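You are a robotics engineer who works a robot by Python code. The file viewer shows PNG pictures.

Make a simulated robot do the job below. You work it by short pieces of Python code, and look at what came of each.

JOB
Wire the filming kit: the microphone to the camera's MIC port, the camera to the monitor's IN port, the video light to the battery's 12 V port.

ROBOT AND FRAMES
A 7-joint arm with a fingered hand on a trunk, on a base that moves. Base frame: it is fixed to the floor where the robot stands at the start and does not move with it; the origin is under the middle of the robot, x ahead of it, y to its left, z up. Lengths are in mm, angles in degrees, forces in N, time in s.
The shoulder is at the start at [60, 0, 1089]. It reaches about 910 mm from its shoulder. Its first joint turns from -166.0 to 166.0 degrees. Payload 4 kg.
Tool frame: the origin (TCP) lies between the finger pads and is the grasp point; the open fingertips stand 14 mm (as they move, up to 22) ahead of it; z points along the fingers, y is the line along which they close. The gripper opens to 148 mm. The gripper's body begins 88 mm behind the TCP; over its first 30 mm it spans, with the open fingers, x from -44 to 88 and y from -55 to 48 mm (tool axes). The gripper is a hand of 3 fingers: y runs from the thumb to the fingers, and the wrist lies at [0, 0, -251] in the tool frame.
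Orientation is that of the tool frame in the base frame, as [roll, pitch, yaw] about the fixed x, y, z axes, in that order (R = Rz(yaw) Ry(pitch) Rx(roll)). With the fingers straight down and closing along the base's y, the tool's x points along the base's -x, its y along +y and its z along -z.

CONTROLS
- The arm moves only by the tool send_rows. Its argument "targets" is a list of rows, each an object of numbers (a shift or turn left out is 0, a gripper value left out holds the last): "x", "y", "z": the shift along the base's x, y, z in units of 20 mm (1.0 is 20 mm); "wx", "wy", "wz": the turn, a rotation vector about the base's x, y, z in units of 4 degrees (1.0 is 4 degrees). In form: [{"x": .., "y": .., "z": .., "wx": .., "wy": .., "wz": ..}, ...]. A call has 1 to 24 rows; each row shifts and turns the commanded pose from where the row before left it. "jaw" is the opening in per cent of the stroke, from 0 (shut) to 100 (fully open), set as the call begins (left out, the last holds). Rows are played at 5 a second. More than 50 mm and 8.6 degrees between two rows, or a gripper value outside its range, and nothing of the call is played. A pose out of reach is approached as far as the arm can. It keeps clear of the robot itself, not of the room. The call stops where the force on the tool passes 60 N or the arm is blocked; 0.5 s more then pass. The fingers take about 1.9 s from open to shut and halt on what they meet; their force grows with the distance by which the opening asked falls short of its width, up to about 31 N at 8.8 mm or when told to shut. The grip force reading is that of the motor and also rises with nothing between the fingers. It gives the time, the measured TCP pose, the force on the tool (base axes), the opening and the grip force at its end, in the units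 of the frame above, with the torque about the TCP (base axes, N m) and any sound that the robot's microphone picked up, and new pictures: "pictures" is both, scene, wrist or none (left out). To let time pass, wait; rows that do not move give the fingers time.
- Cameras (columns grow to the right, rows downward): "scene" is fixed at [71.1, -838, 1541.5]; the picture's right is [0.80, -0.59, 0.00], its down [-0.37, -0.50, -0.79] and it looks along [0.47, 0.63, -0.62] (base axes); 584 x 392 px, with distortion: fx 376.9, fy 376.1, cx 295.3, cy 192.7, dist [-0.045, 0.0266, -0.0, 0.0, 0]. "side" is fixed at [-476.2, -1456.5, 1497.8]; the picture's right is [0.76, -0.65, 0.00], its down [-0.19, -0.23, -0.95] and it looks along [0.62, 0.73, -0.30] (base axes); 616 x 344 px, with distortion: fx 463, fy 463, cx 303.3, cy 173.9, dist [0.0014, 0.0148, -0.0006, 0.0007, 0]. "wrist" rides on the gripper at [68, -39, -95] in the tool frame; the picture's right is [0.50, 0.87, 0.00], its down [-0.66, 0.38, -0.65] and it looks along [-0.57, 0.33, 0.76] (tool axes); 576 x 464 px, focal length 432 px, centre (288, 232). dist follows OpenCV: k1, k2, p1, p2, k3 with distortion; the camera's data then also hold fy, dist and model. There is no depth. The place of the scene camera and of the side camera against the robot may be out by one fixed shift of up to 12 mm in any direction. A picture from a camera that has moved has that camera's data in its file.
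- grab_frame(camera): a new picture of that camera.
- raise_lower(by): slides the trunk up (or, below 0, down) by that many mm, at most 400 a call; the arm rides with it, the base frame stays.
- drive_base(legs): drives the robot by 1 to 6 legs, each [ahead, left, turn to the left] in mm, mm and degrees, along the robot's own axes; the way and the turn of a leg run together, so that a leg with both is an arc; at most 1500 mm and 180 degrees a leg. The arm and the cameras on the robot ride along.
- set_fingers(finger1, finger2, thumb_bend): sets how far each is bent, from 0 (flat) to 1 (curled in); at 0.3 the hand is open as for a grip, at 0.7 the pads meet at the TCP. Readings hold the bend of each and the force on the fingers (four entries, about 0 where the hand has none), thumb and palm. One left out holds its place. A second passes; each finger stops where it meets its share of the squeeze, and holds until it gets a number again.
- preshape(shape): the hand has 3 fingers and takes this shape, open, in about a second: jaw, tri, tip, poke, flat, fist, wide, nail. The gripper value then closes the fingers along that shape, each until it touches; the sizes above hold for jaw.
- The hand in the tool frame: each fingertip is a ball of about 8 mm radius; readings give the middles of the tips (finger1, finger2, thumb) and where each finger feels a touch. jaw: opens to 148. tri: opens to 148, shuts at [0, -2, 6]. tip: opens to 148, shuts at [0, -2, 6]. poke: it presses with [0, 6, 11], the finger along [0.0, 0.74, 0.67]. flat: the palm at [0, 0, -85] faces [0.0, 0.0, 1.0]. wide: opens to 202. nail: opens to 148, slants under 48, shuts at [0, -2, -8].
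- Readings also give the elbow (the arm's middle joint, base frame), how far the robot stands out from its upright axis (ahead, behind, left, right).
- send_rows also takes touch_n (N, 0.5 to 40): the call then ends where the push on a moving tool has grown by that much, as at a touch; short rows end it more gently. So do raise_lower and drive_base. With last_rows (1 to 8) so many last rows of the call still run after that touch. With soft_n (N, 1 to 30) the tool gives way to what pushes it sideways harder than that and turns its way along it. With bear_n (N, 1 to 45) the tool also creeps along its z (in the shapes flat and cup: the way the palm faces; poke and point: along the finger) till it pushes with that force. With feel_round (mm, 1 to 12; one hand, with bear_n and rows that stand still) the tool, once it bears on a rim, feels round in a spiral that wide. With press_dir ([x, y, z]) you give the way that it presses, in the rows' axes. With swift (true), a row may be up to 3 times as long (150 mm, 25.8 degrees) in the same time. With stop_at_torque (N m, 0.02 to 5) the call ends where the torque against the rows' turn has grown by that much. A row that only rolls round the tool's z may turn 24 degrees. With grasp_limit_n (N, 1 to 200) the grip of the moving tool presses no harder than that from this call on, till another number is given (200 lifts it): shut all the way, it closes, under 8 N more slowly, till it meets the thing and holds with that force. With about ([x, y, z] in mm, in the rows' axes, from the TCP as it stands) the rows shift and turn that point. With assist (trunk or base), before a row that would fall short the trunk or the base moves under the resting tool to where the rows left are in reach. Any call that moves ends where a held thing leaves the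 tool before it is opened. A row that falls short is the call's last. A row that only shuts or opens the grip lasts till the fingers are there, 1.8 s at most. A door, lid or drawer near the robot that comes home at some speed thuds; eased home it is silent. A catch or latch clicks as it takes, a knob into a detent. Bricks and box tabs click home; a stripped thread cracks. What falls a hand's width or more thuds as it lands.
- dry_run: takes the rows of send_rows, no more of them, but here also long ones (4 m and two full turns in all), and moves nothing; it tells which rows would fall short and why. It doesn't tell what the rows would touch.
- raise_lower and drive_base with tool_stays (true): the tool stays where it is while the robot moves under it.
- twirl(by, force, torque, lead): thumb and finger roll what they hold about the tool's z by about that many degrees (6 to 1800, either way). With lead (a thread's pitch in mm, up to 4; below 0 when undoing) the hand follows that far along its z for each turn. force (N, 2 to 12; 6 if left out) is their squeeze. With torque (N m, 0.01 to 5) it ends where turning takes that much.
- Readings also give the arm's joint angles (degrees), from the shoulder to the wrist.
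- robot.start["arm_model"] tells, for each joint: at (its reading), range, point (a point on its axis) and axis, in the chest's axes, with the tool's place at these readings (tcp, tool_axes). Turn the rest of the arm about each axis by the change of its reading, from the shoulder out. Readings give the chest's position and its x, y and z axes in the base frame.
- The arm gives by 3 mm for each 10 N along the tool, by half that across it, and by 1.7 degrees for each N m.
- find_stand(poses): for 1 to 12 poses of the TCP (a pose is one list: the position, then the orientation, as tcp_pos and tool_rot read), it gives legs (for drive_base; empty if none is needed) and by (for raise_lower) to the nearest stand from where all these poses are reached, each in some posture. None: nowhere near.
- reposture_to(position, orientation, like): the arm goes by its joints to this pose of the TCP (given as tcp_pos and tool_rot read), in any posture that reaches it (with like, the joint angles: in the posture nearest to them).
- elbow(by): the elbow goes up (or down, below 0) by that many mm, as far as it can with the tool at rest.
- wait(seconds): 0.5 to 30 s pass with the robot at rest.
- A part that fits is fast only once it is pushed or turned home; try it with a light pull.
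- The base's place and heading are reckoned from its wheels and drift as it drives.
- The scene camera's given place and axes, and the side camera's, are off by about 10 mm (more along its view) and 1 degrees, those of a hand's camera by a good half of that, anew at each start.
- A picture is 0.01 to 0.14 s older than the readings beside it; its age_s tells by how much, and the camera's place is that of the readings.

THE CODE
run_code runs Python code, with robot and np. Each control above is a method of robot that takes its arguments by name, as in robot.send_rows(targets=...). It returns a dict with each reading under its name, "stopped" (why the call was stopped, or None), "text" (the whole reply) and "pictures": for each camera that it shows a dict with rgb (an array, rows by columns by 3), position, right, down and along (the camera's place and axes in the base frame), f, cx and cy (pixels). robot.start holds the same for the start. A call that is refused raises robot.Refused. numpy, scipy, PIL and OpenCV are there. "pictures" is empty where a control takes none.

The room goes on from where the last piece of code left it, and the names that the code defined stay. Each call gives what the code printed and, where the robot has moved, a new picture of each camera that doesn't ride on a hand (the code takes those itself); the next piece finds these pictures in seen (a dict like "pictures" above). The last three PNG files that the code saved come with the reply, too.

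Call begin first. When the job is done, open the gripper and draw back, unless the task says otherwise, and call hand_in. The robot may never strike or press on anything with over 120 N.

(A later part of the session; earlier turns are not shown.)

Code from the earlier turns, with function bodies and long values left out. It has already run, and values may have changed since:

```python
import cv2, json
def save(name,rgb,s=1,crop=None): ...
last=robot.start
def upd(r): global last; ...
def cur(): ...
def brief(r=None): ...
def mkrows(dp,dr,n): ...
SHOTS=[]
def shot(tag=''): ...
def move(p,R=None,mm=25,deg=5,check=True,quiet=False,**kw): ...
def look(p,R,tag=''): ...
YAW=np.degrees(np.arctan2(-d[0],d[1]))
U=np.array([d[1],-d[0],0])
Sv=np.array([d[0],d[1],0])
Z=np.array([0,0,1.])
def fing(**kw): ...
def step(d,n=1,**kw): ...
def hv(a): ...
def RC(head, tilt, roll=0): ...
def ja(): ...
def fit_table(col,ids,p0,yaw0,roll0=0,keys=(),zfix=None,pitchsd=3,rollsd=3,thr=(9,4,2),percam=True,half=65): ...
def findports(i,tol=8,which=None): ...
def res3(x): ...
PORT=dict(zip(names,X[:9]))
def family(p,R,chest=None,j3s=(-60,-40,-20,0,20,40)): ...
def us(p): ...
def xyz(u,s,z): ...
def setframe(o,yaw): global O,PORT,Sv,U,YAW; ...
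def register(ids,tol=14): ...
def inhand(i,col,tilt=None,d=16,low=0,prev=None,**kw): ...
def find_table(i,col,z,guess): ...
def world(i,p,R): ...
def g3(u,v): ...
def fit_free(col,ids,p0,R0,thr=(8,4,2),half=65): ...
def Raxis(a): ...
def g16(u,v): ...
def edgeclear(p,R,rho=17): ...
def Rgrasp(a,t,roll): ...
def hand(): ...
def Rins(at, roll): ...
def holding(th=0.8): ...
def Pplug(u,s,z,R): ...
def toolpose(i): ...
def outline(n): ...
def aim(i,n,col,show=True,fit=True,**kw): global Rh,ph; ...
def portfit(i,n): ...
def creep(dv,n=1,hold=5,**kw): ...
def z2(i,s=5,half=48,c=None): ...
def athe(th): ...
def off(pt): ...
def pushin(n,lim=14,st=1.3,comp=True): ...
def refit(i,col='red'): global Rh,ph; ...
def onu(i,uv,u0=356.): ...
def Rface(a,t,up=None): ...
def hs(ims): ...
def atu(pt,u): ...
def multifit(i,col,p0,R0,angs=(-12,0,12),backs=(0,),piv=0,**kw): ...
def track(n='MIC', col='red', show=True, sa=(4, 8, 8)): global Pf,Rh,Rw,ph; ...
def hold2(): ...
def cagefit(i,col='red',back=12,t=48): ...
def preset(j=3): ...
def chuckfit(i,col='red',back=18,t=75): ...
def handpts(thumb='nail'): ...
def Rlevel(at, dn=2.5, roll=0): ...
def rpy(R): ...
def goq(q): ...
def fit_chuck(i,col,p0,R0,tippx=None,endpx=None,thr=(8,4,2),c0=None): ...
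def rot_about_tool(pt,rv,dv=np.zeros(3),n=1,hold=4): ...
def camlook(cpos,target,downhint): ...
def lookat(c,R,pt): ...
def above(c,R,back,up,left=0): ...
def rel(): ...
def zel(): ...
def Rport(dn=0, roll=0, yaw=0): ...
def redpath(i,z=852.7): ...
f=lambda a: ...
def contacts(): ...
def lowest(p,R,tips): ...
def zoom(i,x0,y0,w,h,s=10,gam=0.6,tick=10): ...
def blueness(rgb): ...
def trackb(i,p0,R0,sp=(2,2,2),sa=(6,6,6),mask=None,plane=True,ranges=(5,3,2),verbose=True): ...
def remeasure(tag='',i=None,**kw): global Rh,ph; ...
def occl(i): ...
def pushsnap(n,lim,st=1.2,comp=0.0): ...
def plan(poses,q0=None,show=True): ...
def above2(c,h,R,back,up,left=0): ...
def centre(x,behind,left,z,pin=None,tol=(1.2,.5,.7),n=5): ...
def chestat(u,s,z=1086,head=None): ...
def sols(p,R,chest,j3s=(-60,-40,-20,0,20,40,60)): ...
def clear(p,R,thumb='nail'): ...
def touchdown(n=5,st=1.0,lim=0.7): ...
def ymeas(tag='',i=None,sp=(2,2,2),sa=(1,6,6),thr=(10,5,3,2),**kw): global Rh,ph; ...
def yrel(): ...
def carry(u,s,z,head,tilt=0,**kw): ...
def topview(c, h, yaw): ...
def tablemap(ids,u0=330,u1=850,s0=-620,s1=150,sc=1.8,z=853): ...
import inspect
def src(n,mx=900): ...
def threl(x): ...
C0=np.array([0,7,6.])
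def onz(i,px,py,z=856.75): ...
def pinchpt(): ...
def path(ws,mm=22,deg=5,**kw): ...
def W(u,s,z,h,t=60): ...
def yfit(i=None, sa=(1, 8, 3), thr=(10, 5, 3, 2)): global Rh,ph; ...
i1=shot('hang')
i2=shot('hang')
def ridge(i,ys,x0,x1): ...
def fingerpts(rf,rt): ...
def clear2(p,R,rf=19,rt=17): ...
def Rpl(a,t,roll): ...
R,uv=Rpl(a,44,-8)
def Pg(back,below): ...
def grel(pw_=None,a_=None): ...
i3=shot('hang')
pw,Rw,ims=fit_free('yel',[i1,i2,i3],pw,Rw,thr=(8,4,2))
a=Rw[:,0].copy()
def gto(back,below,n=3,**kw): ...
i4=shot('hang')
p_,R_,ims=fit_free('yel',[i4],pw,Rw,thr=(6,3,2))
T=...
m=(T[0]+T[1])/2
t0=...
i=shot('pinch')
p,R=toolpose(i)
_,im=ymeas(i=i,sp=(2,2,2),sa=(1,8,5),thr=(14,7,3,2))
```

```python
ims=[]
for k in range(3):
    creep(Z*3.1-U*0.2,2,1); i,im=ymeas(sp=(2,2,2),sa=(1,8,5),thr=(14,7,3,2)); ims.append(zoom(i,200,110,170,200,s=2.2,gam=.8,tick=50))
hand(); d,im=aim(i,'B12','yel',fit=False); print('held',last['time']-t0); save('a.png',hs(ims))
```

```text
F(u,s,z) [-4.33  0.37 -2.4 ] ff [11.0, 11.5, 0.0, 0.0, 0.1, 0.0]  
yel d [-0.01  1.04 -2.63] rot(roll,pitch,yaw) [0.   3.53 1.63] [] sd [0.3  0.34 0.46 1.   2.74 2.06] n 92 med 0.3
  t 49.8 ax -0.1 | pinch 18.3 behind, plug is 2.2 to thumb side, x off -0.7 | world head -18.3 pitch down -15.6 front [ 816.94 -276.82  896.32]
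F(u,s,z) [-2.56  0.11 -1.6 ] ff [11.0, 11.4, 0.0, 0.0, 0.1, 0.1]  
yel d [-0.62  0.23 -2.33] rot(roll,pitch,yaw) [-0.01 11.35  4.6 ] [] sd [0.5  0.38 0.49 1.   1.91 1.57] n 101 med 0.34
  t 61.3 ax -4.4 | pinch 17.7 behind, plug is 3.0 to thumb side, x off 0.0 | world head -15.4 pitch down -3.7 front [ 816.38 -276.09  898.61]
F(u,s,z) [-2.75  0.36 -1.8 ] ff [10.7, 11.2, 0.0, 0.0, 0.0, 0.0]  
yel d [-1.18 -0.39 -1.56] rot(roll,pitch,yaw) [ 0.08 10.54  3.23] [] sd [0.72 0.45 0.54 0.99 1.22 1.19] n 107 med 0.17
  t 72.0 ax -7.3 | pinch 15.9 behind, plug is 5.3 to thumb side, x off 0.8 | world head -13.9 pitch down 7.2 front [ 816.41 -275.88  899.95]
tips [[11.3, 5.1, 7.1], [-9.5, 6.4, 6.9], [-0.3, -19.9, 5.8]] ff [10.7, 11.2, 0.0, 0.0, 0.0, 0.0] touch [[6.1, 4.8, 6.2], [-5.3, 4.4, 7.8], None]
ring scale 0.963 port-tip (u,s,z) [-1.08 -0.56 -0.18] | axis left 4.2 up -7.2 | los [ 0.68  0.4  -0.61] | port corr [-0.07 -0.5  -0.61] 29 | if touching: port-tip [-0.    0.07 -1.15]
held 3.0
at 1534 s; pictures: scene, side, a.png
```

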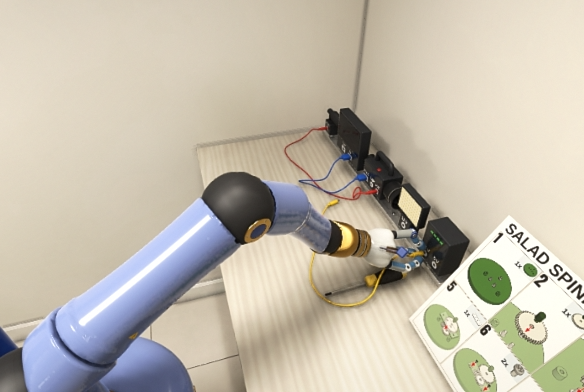

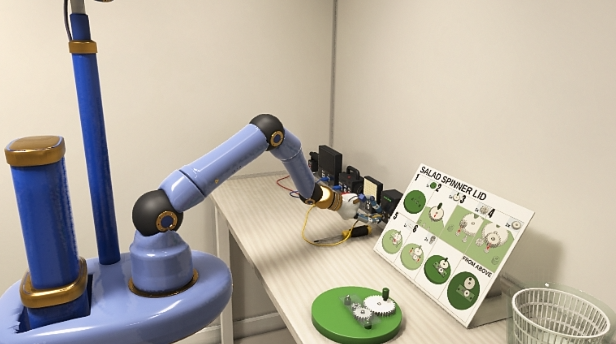

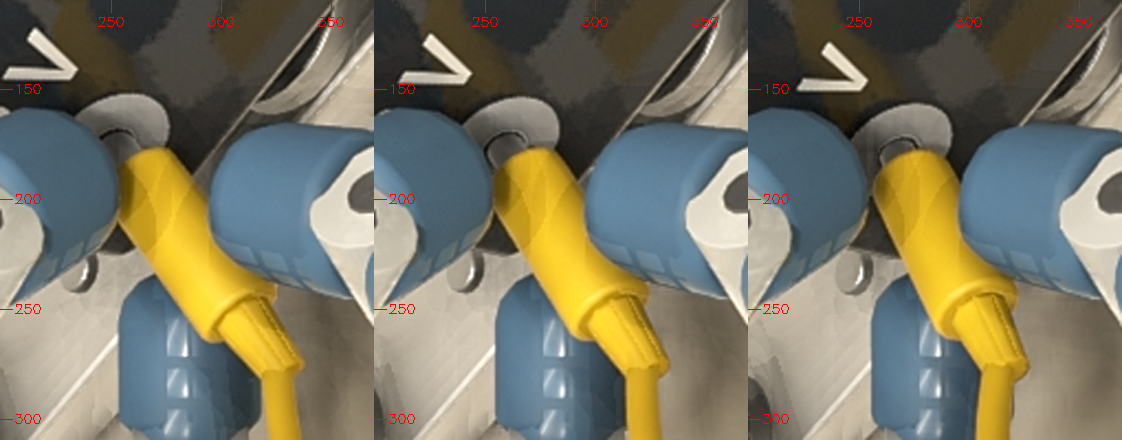

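```python
fing(thumb_bend=0.695); upd(robot.wait(seconds=.5)); hand(); brief()
i=yfit(sa=(1,8,2)); d,im=aim(i,'B12','yel',fit=False); save('a.png',im)
```

```text
bend [0.67, 0.67, 0.67] tips [[10.9, 6.3, 7.7], [-11.5, 5.8, 7.0], [0.6, -11.4, 4.1]] ff [4.2, 4.5, 0.0, 0.1, 1.8, 0.1] g 5.0 F [-1.4, -0.3, -0.6] None
tips [[10.7, 5.1, 6.5], [-10.8, 5.0, 6.2], [0.4, -10.9, 6.1]] ff [7.1, 7.4, 0.0, 0.0, 5.4, 0.0] touch [[6.3, 3.3, 7.1], [-6.0, 3.1, 7.5], [-0.8, -4.9, 8.9]]
t 1535.5 p [668.2, -511.2, 907.0] rot [-114.1, -7.6, -110.3] F [-2.1, 0.8, 0.2] T [-0.03, 0.02, -0.03] w 4.1 g 9.8 stop None
n 51 med 0.35  t 71.0 ax -4.9 | pinch 18.6 behind, plug is 2.4 to thumb side, x off -0.1 | world head -16.0 pitch down 5.7 front [ 818.14 -275.65  900.07]
ring scale 0.967 port-tip (u,s,z) [-2.61 -0.82  0.41] | axis left 2.0 up -5.7 | los [ 0.68  0.39 -0.62] | port corr [ 0.43 -0.47 -0.01] 32 | if touching: port-tip [-0.    0.68 -1.95]
at 1535 s; pictures: scene, side, a.png
```

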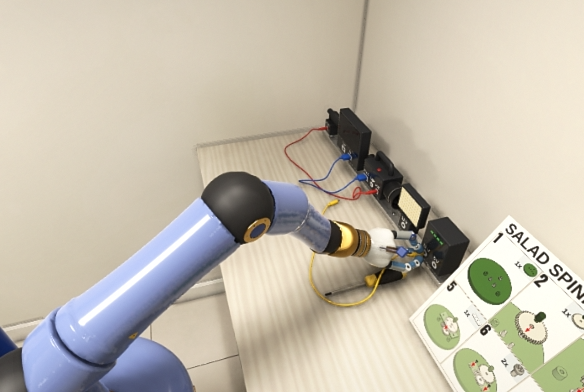

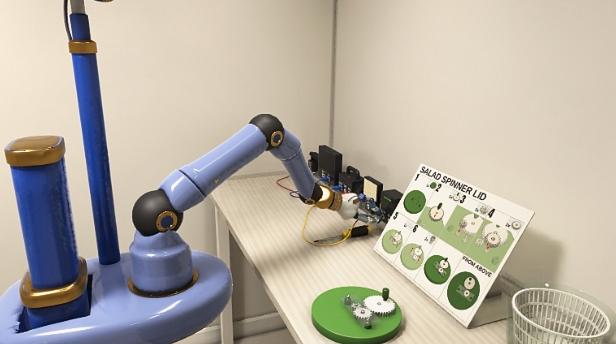

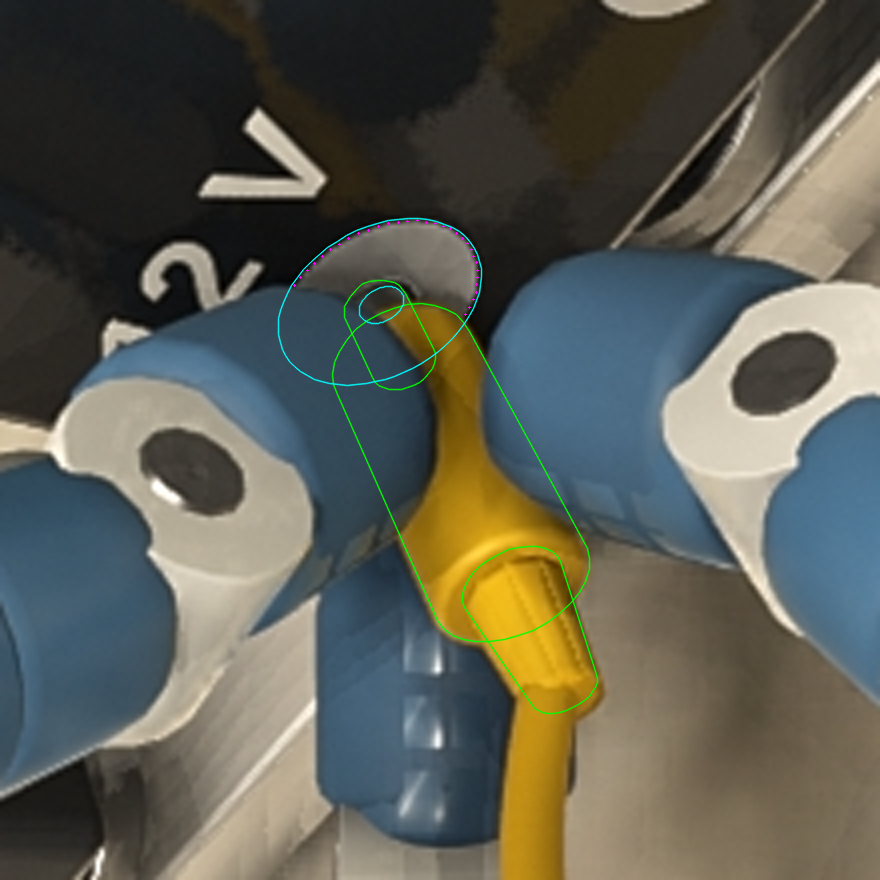

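```python
upd(robot.send_rows(targets=[{}]*4,jaw=0,grasp_limit_n=13)); hand(); brief()
i=yfit(sa=(1,8,2)); d,im0=aim(i,'B12','yel',fit=False); u0=us(cur()[0])
if holding(4):
    r=pushsnap(4,6.5,st=1.3,comp=.25); print(us(cur()[0])-u0); hand()
i=yfit(sa=(1,8,2)); d,im=aim(i,'B12','yel',fit=False); save('a.png',hs([cv2.resize(x,(600,600)) for x in(im0,im)]))
```

```text
tips [[11.0, 3.8, 7.1], [-9.6, 4.4, 6.2], [0.7, -10.2, 5.2]] ff [12.9, 13.7, 0.1, 0.0, 12.1, 0.0] touch [[5.6, 2.9, 6.0], [-6.0, 3.4, 5.5], [-0.2, -4.8, 6.9]]
t 1536.6 p [668.1, -511.6, 906.1] rot [-114.1, -7.6, -110.3] F [-1.1, -0.6, 0.3] T [0.04, -0.05, 0.01] w 4.9 g 13.1 stop None
n 49 med 0.29  t 71.3 ax -5.2 | pinch 16.2 behind, plug is 2.6 to thumb side, x off -0.3 | world head -15.9 pitch down 6.0 front [ 816.4  -276.56  900.36]
ring scale 0.962 port-tip (u,s,z) [-1.59 -0.45 -0.46] | axis left 2.3 up -6.0 | los [ 0.68  0.4  -0.62] | port corr [-0.49  0.4  -0.5 ] 32 | if touching: port-tip [-0.    0.49 -1.9 ]
F(u,s,z) [-2.05  0.15  0.6 ] ff [13.3, 14.3, 0.1, 0.1, 12.2, 0.0]  
F(u,s,z) [-4.12  0.55  0.6 ] ff [13.7, 14.6, 0.0, 0.1, 12.2, 0.0]  
F(u,s,z) [-5.32  0.07  0.77] ff [14.0, 14.9, 0.0, 0.1, 12.0, 0.0]  
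F(u,s,z) [-6.86  0.02  1.24] ff [13.9, 15.4, 0.0, 0.0, 11.9, 0.1]  
[ 2.69  1.09 -0.5 ]
tips [[10.4, 6.1, 6.8], [-9.6, 4.4, 6.2], [-0.1, -9.0, 5.2]] ff [13.9, 15.4, 0.0, 0.0, 11.9, 0.1] touch [[5.8, 4.0, 5.7], [-6.0, 3.3, 6.3], [-0.4, -3.9, 7.0]]
n 51 med 0.31  t 69.5 ax -4.2 | pinch 16.3 behind, plug is 2.7 to thumb side, x off -0.2 | world head -16.6 pitch down 4.2 front [ 818.6  -275.54  899.47]
ring scale 0.959 port-tip (u,s,z) [-4.16 -0.92  0.04] | axis left 1.5 up -4.2 | los [ 0.68  0.4  -0.62] | port corr [-0.34 -0.23 -0.75] 30 | if touching: port-tip [ 0.    1.51 -3.76]
at 1540 s; pictures: scene, side, a.png
```

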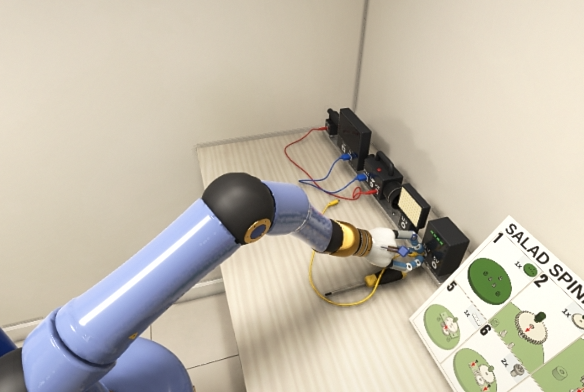

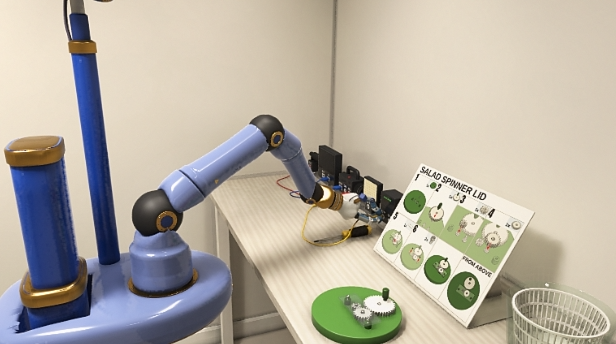

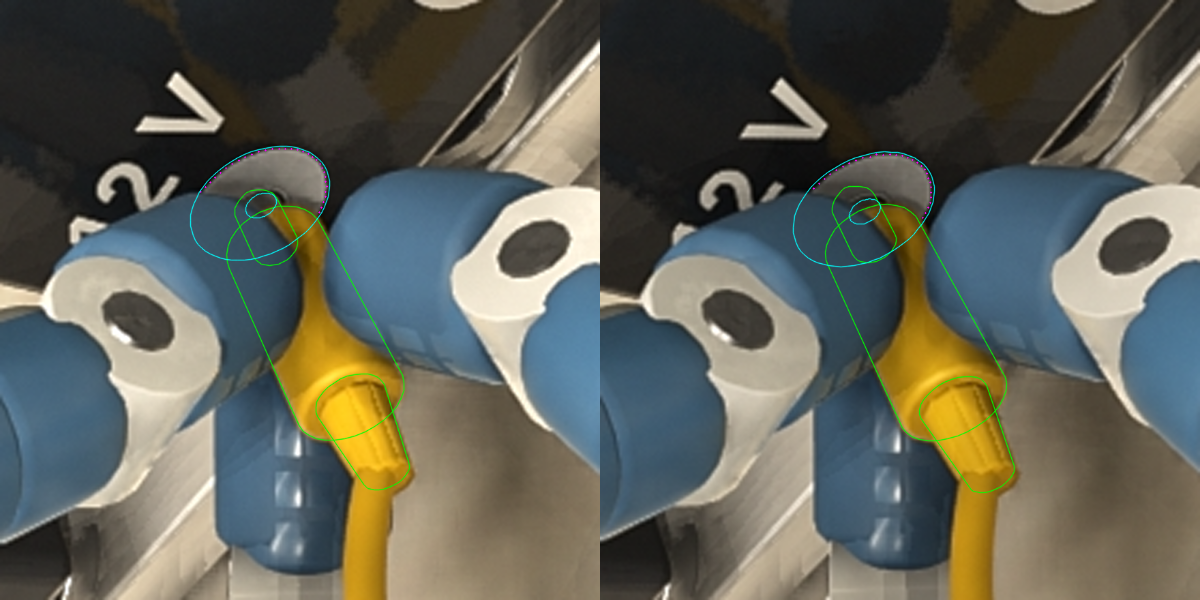

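```python
r=pushsnap(7,14,st=1.3,comp=.25); print(us(cur()[0])-u0); hand(); brief()
i=yfit(sa=(1,8,2)); d,im=aim(i,'B12','yel',fit=False); save('a.png',im)
```

```text
F(u,s,z) [-8.56 -0.03  1.41] ff [14.3, 15.7, 0.0, 0.0, 12.1, 0.1]  
F(u,s,z) [-9.34  0.12  0.95] ff [14.6, 16.4, 0.0, 0.0, 12.0, 0.1]  
F(u,s,z) [-10.68  -0.27   0.73] ff [14.7, 16.6, 0.0, 0.0, 12.1, 0.0]  
F(u,s,z) [-9.79  0.69 -0.67] ff [14.6, 16.7, 0.0, 0.0, 10.9, 0.1]  
F(u,s,z) [-9.26  0.35 -0.13] ff [15.0, 16.6, 0.0, 0.0, 10.9, 0.0]  ['heard: snap']
SOUND []
[8.92 0.71 0.  ]
tips [[9.9, 5.9, 6.7], [-10.3, 6.0, 7.3], [-0.1, -9.0, 5.2]] ff [15.0, 16.6, 0.0, 0.0, 10.9, 0.0] touch [[5.2, 4.0, 6.4], [-6.2, 5.1, 5.9], [-0.1, -3.4, 7.3]]
t 1544.9 p [676.8, -513.7, 906.1] rot [-114.4, -7.5, -110.2] F [-7.5, 3.8, -0.3] T [0.01, 0.0, -0.02] w 4.8 g 13.0 stop None
n 55 med 0.12  t 68.2 ax -3.4 | pinch 16.0 behind, plug is 2.5 to thumb side, x off -0.2 | world head -17.2 pitch down 3.0 front [ 824.64 -275.67  899.23]
ring scale 0.983 port-tip (u,s,z) [-9.12 -0.54  0.02] | axis left 0.8 up -3.0 | los [ 0.67  0.4  -0.62] | port corr [-0.14 -0.06 -0.19] 13 | if touching: port-tip [-0.    4.83 -8.4 ]
at 1545 s; pictures: scene, side, a.png
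```

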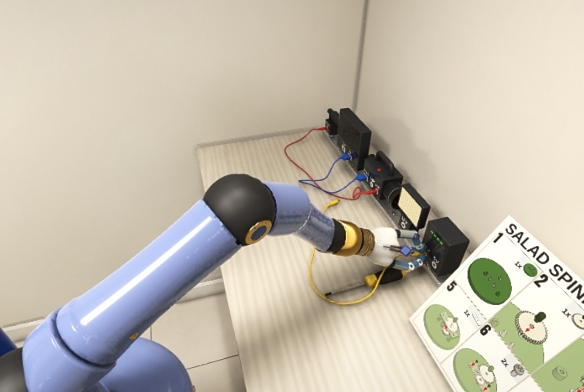

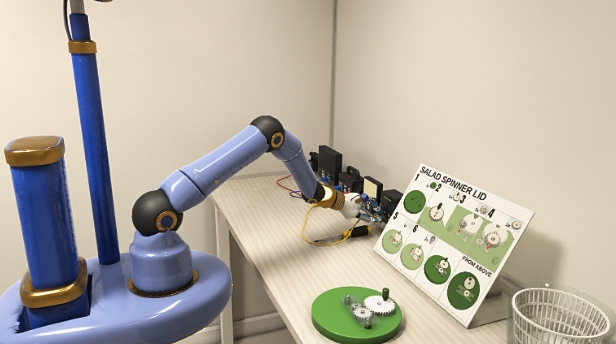

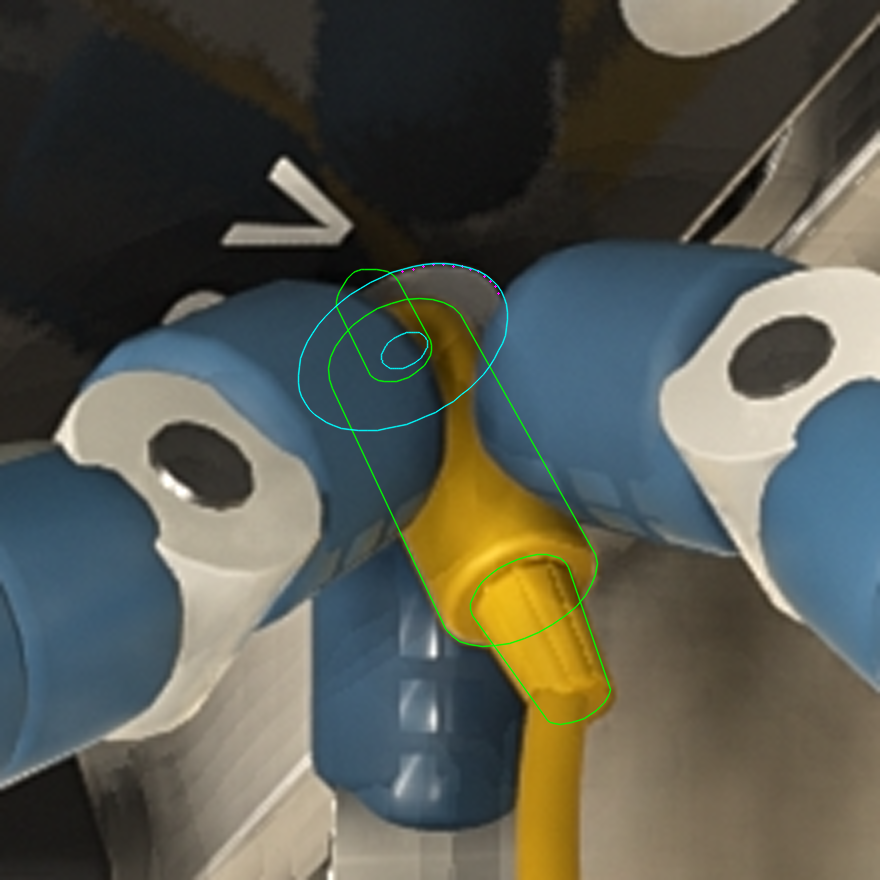

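```python
def FU(r): return np.array(r['mean force'])@U
def seat():
    for k in range(4):
        r=creep(1.1*U,1,3); print('   u',(us(cur()[0])-u0).round(1))
        if FU(r)<-13.5: break
    print('ease off and pull')
    for k in range(8):
        r=creep(-1.6*U if FU(r)<-3 else -1.0*U,1,3); print('   u',(us(cur()[0])-u0).round(1))
        if FU(r)>2.2: break
    print('press again')
    for k in range(8):
        r=creep(1.5*U,1,3); print('   u',(us(cur()[0])-u0).round(1))
        if FU(r)<-10: break
    r=creep(-3.2*U,2,3); hand()
seat()
```

```text
F(u,s,z) [-10.32   0.1   -0.21] ff [15.2, 16.4, 0.0, 0.0, 10.9, 0.1]  
   u [ 9.1  0.9 -0.1]
F(u,s,z) [-12.26   0.15  -0.09] ff [15.8, 16.9, 0.0, 0.1, 10.8, 0.0]  
   u [ 7.5  2.  -1.5]
F(u,s,z) [-13.68   0.03   0.24] ff [15.9, 17.3, 0.1, 0.1, 11.1, 0.0]  
   u [ 7.8  2.1 -1.6]
ease off and pull
F(u,s,z) [-11.48  -0.33   0.38] ff [15.5, 16.5, 0.1, 0.0, 11.4, 0.1]  
   u [ 7.5  2.2 -1.7]
F(u,s,z) [-8.06  0.97 -1.38] ff [14.8, 16.6, 0.1, 0.0, 10.8, 0.0]  
   u [ 7.2  2.  -1.5]
F(u,s,z) [-5.46  1.02 -1.67] ff [15.0, 16.4, 0.0, 0.0, 10.6, 0.0]  
   u [ 7.1  1.9 -1.6]
F(u,s,z) [-1.63  0.89 -1.78] ff [14.3, 15.3, 0.0, 0.0, 9.8, 0.0]  
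   u [ 7.7  0.9 -0.1]
F(u,s,z) [-0.33  1.27 -2.54] ff [13.8, 15.7, 0.0, 0.0, 9.7, 0.0]  
   u [7.4 0.7 0.2]
F(u,s,z) [ 1.59  1.54 -0.63] ff [13.9, 14.6, 0.0, 0.0, 10.2, 0.0]  
   u [ 7.   0.4 -0.8]
F(u,s,z) [ 4.45  1.13 -1.09] ff [13.7, 14.5, 0.0, 0.1, 9.8, 0.0]  
   u [ 6.7  0.3 -0.7]
press again
F(u,s,z) [ 0.57  0.08 -1.53] ff [14.4, 14.8, 0.1, 0.0, 9.3, 0.0]  
   u [ 7.1  0.4 -0.6]
F(u,s,z) [-2.54  0.24 -2.15] ff [15.3, 15.8, 0.1, 0.1, 8.7, 0.1]  
   u [ 7.5  0.5 -0.3]
F(u,s,z) [-5.65  0.35 -0.88] ff [15.9, 16.5, 0.0, 0.0, 9.3, 0.0]  
   u [ 8.1 -0.1  0.2]
F(u,s,z) [-7.8   0.79 -0.78] ff [16.1, 17.2, 0.0, 0.0, 9.4, 0.0]  
   u [ 8.4 -0.1  0.2]
F(u,s,z) [-12.04  -0.61  -1.02] ff [17.2, 17.7, 0.0, 0.1, 9.6, 0.0]  
   u [ 9.5  0.  -0.1]
F(u,s,z) [-6.33  0.31 -1.1 ] ff [16.0, 16.7, 0.1, 0.0, 9.4, 0.1]  
tips [[9.9, 5.7, 7.1], [-11.1, 5.9, 6.6], [0.0, -8.4, 5.5]] ff [16.0, 16.7, 0.1, 0.0, 9.4, 0.1] touch [[4.6, 4.6, 6.0], [-6.2, 5.6, 5.8], [-0.4, -3.3, 6.7]]
at 1560 s; pictures: scene, side
```

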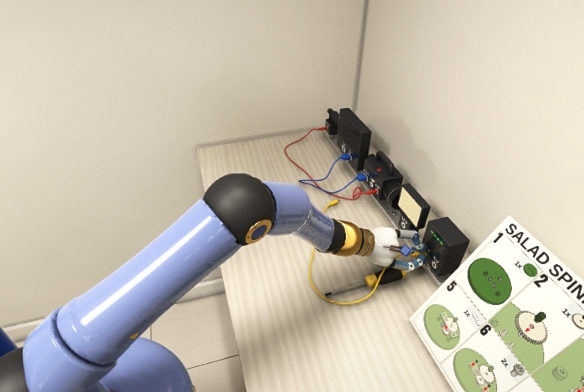

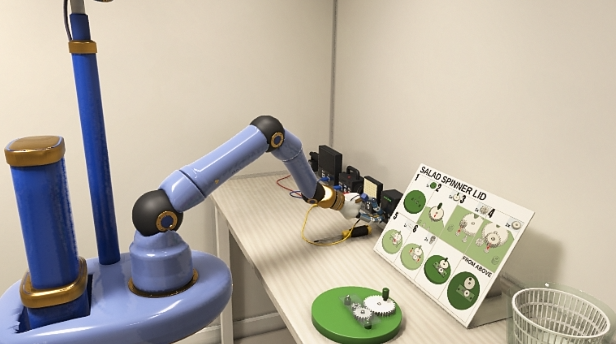

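```python
for k in range(4):
    r=creep(-1.3*U,1,3)
    if FU(r)>-0.5: break
upd(robot.send_rows(targets=[{}]*5,jaw=13)); brief(); hand()
step(-U*14+Z*3,5,touch_n=3); hand()
upd(robot.send_rows(targets=[{}]*4,jaw=22,grasp_limit_n=200))
step(-U*4+Z*28,6,touch_n=3); upd(robot.wait(seconds=.5)); i1=shot('B12 in')
step(Z*8-Sv*25,4,touch_n=3); upd(robot.wait(seconds=.5)); i2=shot('B12 in')
p_,R_,ims=fit_free('yel',[i1,i2],PORT['B12'],Raxis(U),thr=(10,5,2))
for i in(i1,i2): c,R_,dx,pts_=portfit(i,'B12'); print('port corr',np.array([U,Sv,Z])@R_@dx)
save('a.png',hs(ims)); save('b.png',hs([SHOTS[i1]['cam']['rgb'],SHOTS[i2]['cam']['rgb']]))
```

```text
F(u,s,z) [-2.89  1.62 -2.4 ] ff [15.5, 17.1, 0.0, 0.0, 8.7, 0.0]  
F(u,s,z) [-1.3   2.2  -3.09] ff [14.9, 16.9, 0.0, 0.0, 8.4, 0.0]  
F(u,s,z) [ 1.19  2.22 -2.29] ff [14.0, 16.0, 0.0, 0.1, 8.7, 0.0]  
t 1564.9 p [674.1, -514.5, 906.6] rot [-114.2, -7.6, -110.3] F [0.3, 0.1, 0.1] T [-0.02, 0.0, 0.01] w 20.3 g 0.1 stop None
tips [[16.3, 8.0, 6.1], [-14.8, 8.8, 6.3], [0.0, -16.8, 4.9]] ff [0.0, 0.1, 0.1, 0.1, 0.0, 0.0] touch None
t 1566.4 p [659.8, -508.5, 909.5] rot [-114.2, -7.6, -110.3] F [-0.4, -0.6, -0.5] T [0.01, -0.01, -0.01] w 20.3 g 0.1 stop None
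tips [[16.3, 8.0, 6.1], [-14.8, 8.8, 6.3], [0.0, -16.8, 4.9]] ff [0.0, 0.1, 0.1, 0.0, 0.0, 0.0] touch None
t 1569.2 p [655.6, -507.9, 937.1] rot [-114.2, -7.6, -110.3] F [-1.3, 0.4, 0.4] T [-0.01, 0.0, 0.01] w 33.6 g 0.1 stop None
t 1571.3 p [648.1, -531.2, 945.2] rot [-114.2, -7.5, -110.3] F [-0.3, 0.8, 0.4] T [0.02, -0.04, 0.0] w 33.6 g 0.1 stop None
yel us [ 824.25 -276.04  899.89] head -15.9 droop 4.7 off [-0.2  0.2 -0.2  0.2 -0.2  0.2] n [111, 118]
ring scale 0.998 port corr [-0.81  0.09 -0.59]
ring scale 0.989 port corr [-0.21 -0.19 -0.27]
at 1572 s; pictures: scene, side, a.png, b.png
```

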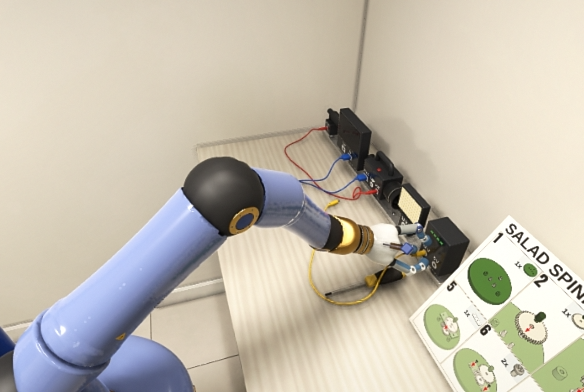

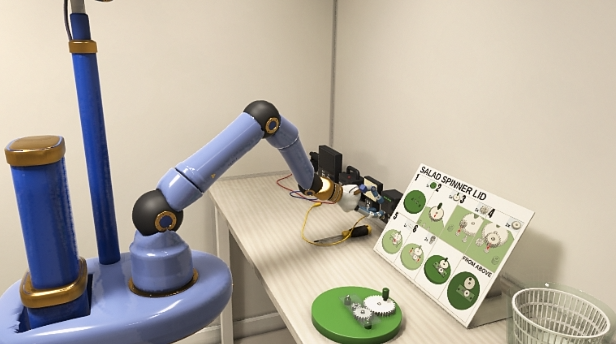

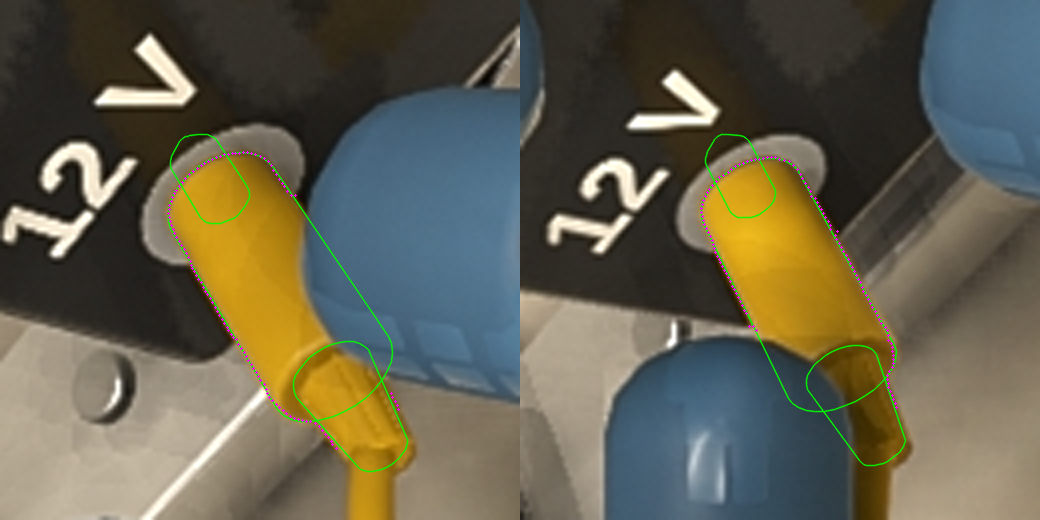

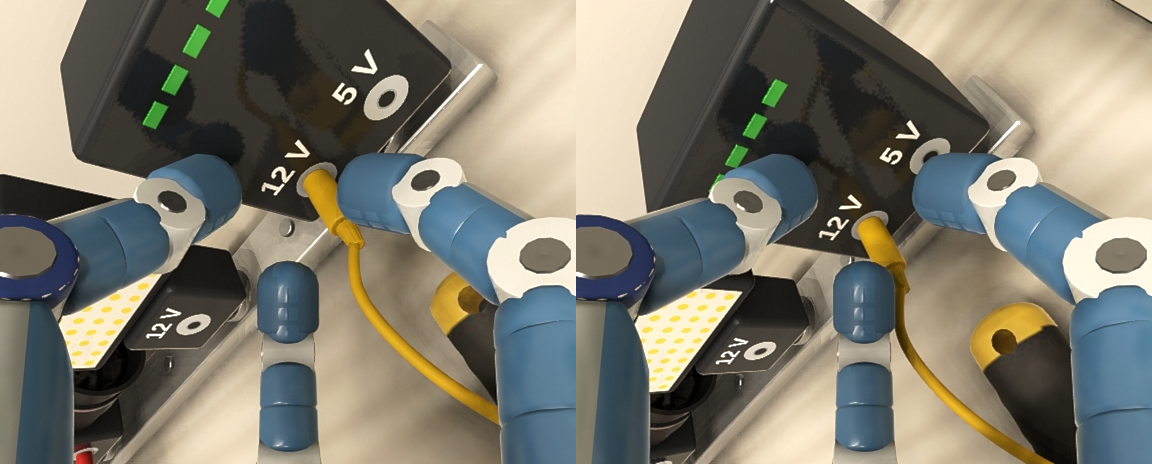

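```python
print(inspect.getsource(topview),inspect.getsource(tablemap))
move(xyz(730,-260,1010),RC(YAW,55),mm=15,touch_n=4); ja()
ids=[]
for (u,s,z) in((640,-200,1030),(660,-60,1030),(680,40,1030)):
    ids.append(look(xyz(u,s,z),RC(YAW,42),'map'))
save('b.png',hs([SHOTS[i]['cam']['rgb'] for i in ids[::2]]))
```

```text
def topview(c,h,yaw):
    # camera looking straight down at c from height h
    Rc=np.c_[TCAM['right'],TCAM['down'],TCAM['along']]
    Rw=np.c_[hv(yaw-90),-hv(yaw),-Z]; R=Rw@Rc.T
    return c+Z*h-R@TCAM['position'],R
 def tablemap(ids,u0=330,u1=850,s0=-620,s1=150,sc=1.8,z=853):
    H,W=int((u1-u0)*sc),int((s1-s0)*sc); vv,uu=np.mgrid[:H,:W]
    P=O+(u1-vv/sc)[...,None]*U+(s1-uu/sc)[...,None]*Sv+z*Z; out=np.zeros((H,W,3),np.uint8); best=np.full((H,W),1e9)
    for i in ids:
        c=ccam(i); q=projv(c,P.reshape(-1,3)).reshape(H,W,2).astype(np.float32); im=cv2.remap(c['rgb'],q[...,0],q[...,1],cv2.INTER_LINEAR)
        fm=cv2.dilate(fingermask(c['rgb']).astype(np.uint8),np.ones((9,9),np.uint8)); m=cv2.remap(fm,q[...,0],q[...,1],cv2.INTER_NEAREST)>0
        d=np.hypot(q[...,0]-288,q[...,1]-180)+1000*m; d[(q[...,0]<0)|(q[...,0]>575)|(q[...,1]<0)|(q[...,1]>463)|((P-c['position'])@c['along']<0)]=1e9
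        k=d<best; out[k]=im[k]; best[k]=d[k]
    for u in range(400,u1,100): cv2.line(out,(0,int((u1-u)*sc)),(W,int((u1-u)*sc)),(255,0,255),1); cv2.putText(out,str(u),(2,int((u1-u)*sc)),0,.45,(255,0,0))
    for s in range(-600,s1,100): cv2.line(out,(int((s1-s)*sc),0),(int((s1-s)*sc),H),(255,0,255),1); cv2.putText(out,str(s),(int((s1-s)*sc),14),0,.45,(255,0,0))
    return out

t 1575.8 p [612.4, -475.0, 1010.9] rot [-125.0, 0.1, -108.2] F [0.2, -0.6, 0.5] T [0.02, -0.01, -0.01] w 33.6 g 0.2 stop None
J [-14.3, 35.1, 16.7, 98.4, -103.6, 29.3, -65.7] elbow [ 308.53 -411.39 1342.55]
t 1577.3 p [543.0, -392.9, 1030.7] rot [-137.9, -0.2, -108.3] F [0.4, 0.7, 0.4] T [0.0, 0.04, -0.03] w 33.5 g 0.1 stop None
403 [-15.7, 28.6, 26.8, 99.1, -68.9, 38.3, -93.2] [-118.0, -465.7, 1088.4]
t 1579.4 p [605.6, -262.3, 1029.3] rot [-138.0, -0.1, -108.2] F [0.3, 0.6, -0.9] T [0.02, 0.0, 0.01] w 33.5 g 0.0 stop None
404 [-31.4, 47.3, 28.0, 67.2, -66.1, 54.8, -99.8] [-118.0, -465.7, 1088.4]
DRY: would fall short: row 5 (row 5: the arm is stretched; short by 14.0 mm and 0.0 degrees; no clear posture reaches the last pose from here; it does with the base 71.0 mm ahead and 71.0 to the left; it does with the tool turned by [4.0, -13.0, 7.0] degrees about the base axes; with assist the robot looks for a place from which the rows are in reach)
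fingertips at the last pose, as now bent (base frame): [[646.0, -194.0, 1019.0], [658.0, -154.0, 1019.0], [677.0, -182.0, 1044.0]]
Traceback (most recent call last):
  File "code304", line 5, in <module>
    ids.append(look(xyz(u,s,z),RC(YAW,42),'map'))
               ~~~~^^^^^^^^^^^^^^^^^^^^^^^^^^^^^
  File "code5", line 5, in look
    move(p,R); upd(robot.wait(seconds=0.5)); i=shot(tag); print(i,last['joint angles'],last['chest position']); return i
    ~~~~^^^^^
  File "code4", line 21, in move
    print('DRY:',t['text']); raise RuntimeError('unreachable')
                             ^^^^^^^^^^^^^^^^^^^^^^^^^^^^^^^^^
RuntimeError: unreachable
at 1580 s; pictures: scene, side
```

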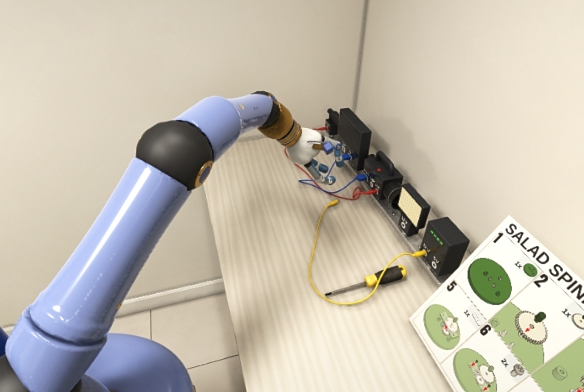

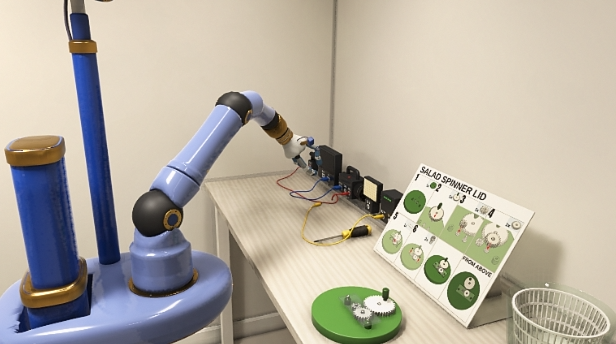

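```python
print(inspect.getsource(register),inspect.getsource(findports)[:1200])
move(xyz(580,-430,1060),RC(YAW,40),mm=25); ja()
r=upd(robot.drive_base(legs=[[0,300,0]])); brief(); print(last['robot x, y, heading'],us(np.r_[last['robot x, y, heading'][:2],0]))
ids=[look(xyz(690,-200,1000),RC(YAW,55),'map'),look(xyz(690,-70,1000),RC(YAW,55),'map'),look(xyz(640,0,1020),RC(YAW,45),'map')]
save('b.png',hs([SHOTS[i]['cam']['rgb'] for i in ids[::2]]))
```

```text
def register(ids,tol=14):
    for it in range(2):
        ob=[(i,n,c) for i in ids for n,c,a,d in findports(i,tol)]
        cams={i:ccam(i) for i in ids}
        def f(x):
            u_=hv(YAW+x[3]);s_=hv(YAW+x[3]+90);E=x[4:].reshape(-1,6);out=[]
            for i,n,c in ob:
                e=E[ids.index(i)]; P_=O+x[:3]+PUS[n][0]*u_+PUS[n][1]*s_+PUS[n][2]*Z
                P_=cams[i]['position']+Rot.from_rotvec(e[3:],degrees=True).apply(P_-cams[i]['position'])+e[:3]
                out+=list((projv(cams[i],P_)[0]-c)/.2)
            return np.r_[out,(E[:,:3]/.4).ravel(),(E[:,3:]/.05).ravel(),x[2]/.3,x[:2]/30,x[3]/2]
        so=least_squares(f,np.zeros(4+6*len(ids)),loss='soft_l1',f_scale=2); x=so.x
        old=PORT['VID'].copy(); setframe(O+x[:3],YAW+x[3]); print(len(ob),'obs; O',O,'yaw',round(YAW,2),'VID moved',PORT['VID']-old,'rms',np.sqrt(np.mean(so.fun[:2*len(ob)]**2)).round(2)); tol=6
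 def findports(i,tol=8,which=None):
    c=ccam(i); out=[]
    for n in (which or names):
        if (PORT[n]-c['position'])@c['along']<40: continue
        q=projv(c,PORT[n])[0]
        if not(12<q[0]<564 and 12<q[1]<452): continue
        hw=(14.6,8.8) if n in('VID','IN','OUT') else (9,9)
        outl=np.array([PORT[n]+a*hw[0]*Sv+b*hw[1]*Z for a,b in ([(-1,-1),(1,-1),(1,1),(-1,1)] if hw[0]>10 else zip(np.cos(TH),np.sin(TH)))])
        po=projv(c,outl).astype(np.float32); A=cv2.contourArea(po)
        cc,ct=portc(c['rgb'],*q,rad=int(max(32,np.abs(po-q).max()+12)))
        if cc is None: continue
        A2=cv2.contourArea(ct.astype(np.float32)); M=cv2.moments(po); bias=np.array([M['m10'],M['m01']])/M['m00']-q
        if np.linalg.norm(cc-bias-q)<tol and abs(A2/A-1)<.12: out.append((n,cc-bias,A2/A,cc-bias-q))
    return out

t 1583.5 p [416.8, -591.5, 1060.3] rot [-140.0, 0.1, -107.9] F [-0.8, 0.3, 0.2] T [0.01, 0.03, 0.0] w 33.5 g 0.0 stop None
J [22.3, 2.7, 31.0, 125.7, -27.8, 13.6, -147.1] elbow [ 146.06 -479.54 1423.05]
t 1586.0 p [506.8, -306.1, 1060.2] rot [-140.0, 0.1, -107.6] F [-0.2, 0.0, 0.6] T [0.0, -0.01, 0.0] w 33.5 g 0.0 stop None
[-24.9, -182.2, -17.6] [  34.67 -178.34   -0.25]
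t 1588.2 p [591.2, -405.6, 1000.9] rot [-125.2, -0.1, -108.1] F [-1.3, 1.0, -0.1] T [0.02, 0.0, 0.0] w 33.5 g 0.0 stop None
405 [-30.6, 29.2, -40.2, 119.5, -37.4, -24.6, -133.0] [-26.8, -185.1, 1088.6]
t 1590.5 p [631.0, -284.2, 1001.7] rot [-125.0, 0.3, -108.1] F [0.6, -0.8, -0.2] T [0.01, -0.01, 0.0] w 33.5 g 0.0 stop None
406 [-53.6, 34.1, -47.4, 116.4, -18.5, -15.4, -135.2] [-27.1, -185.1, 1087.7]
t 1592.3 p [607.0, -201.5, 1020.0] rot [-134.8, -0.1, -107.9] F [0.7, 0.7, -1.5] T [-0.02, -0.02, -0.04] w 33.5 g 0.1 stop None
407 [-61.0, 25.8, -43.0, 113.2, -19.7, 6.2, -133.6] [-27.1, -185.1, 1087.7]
at 1593 s; pictures: scene, side, b.png
```

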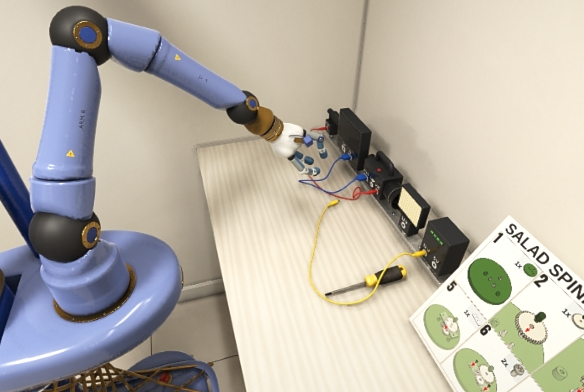

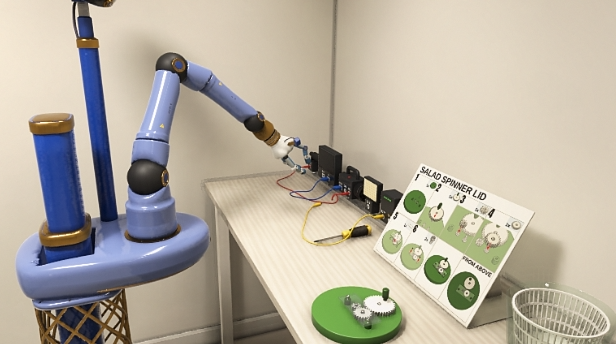

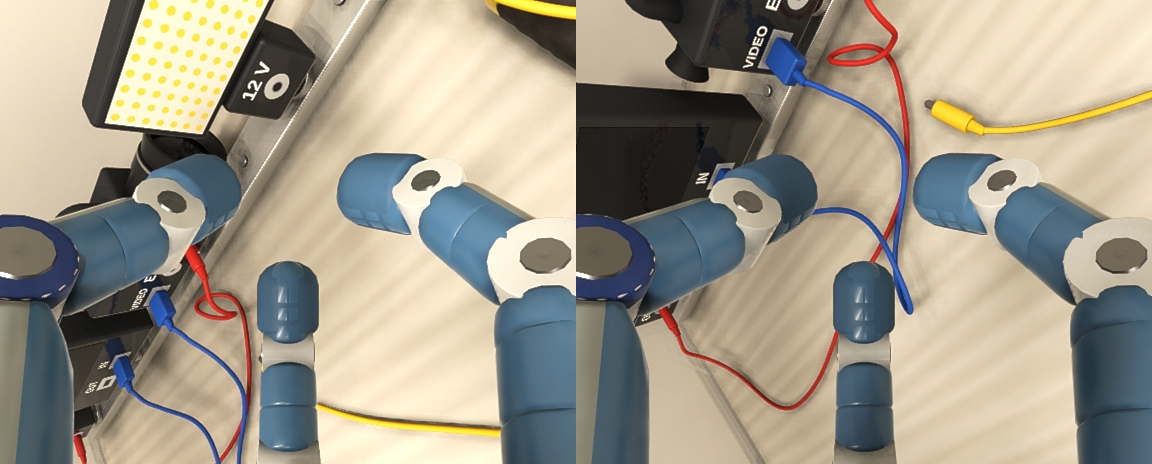

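```python
for i in ids: print(i,[(n,d.round(1)) for n,c,a_,d in findports(i,16)])
register(ids,16)
f_=onz(ids[2],359,107); r_=onz(ids[2],394,123); h_=np.degrees(np.arctan2(*(f_-r_)[[1,0]])); print(us(f_),h_)
xB,ims=fit_table('yel',[ids[2]],f_,h_,0,zfix=856.6,pitchsd=.5,thr=(10,5,2))
m=tablemap([403,404]+ids,u0=420,u1=850,s0=-380,s1=200,sc=2); save('a.png',m); save('b.png',ims[0])
```

```text
405 [('L', array([ 0.6, -0.1])), ('OUT', array([-0. ,  0.5]))]
406 [('EAR', array([ 1.5, -0.3])), ('OUT', array([ 1.2, -0.2]))]
407 []
4 obs; O [-3.22 -2.49  0.18] yaw -18.09 VID moved [-0.73 -0.4  -0.07] rms 0.19
4 obs; O [-3.21 -2.53  0.13] yaw -18.09 VID moved [ 0.02  0.   -0.05] rms 0.18
[722.49  10.28 856.62] -0.6659965322815128
yel p [ 685.78 -216.9   856.48] us [721.5   10.11 856.35] ypr [-2.32 -0.    1.63] {} med 0.41 n 100
at 1593 s; pictures: a.png, b.png
```

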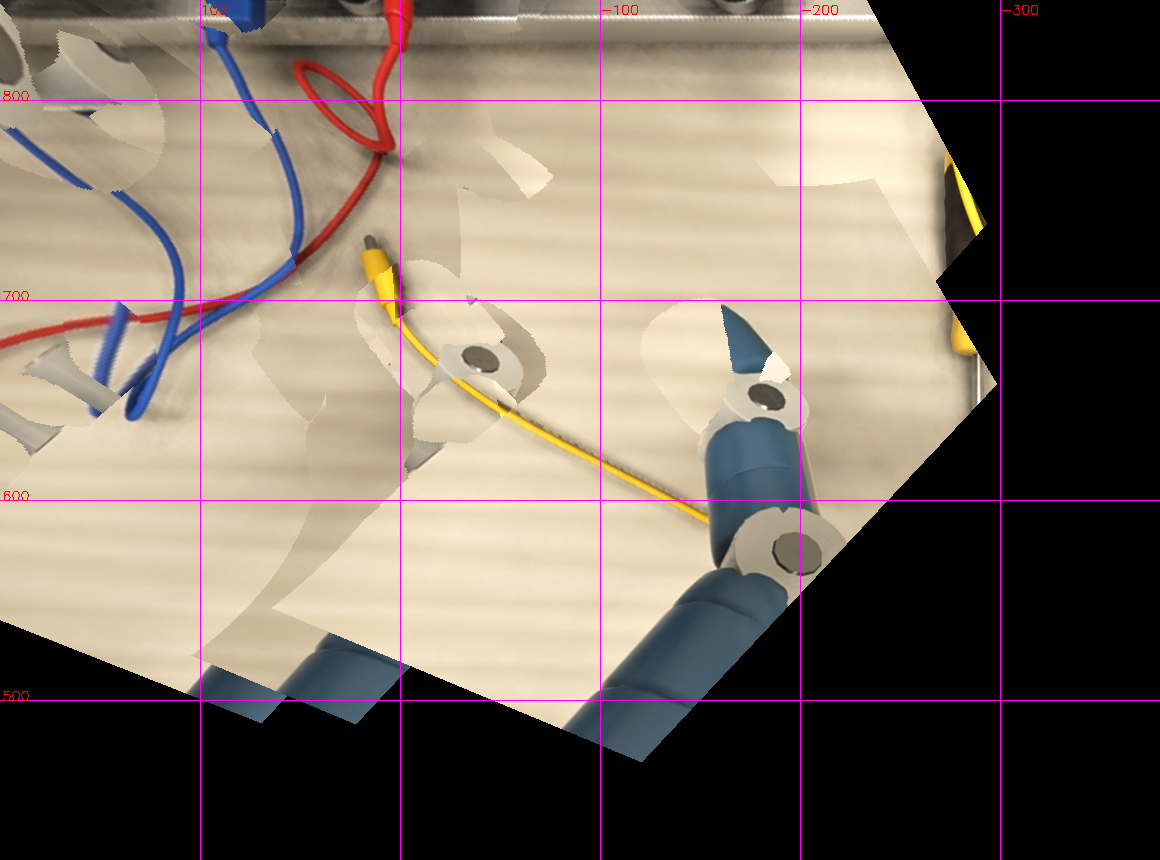

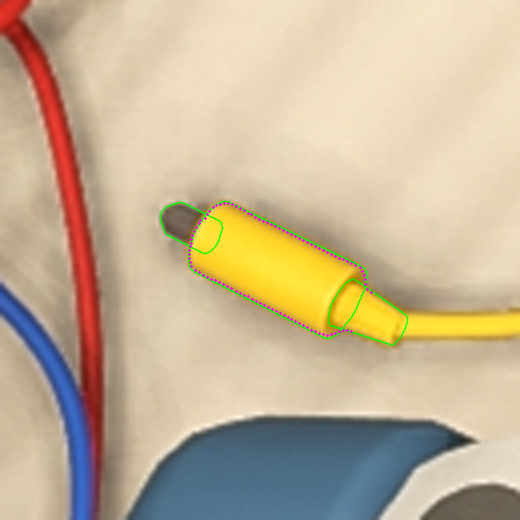

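```python
cp,cR=np.array(last['chest position']),np.array(last['chest axes']).T
hd=xB[3]; R=RC(hd,60); pk=xB[:3]-hv(hd)*20-R@C0; Rp=RC(YAW,60)
for dz in (0,-80,-160):
    ch=(cp+dz*Z,cR); print('dz',dz)
    print(' pick',sols(pk,R,ch,(-40,0,30,50)))
    print(' L',sols(PORT['L']-20*U-Rp@C0,Rp,ch,(-40,0,30,50)))
```

```text
dz 0
 pick [(-40, '-', [-50, 58, -40, 112, -12, -43, -138], 34), (30, '-', [8, 54, 30, 112, 12, -43, 148], 23), (50, '-', [23, 65, 50, 112, 18, -48, 125], 34)]
 L [(-40, '+', [-28, 58, -40, 96, 155, 31, 52], 8), (-40, '-', [-28, 58, -40, 96, -25, -31, -128], 44), (30, '-', [21, 54, 30, 96, 21, -29, 140], 32), (50, '-', [34, 63, 50, 96, 29, -35, 115], 50), (50, '+', [34, 63, 50, 96, -151, 35, -65], 13)]
dz -80
 pick [(-40, '-', [-49, 44, -40, 115, -19, -35, -139], 32), (30, '-', [7, 41, 30, 115, 18, -34, 149], 23), (50, '-', [22, 50, 50, 115, 27, -40, 127], 32), (50, '+', [22, 50, 50, 115, -153, 40, -53], 11)]
 L [(-40, '+', [-28, 47, -40, 97, 142, 24, 60], 21), (-40, '-', [-28, 47, -40, 97, -38, -24, -120], 50), (30, '+', [21, 44, 30, 97, -147, 21, -48], 16), (30, '-', [21, 44, 30, 97, 33, -21, 132], 39), (50, '-', [34, 51, 50, 97, 43, -29, 109], 50), (50, '+', [34, 51, 50, 97, -137, 29, -71], 27)]
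dz -160
 pick [(-40, '+', [-50, 32, -40, 114, 152, 24, 43], 12), (-40, '-', [-50, 32, -40, 114, -28, -24, -137], 33), (30, '+', [7, 29, 30, 114, -153, 23, -35], 11), (30, '-', [7, 29, 30, 114, 27, -23, 145], 27), (50, '-', [22, 36, 50, 114, 39, -29, 124], 33), (50, '+', [22, 36, 50, 114, -141, 29, -56], 22)]
 L [(-40, '+', [-28, 38, -40, 94, 117, 17, 80], 46), (-40, '-', [-28, 38, -40, 94, -63, -17, -100], 53), (30, '+', [21, 35, 30, 94, -121, 14, -71], 43), (30, '-', [21, 35, 30, 94, 59, -14, 109], 53), (50, '-', [34, 42, 50, 94, 65, -23, 93], 53), (50, '+', [34, 42, 50, 94, -115, 23, -87], 48)]
at 1593 s; pictures: none, as the robot has not moved
```

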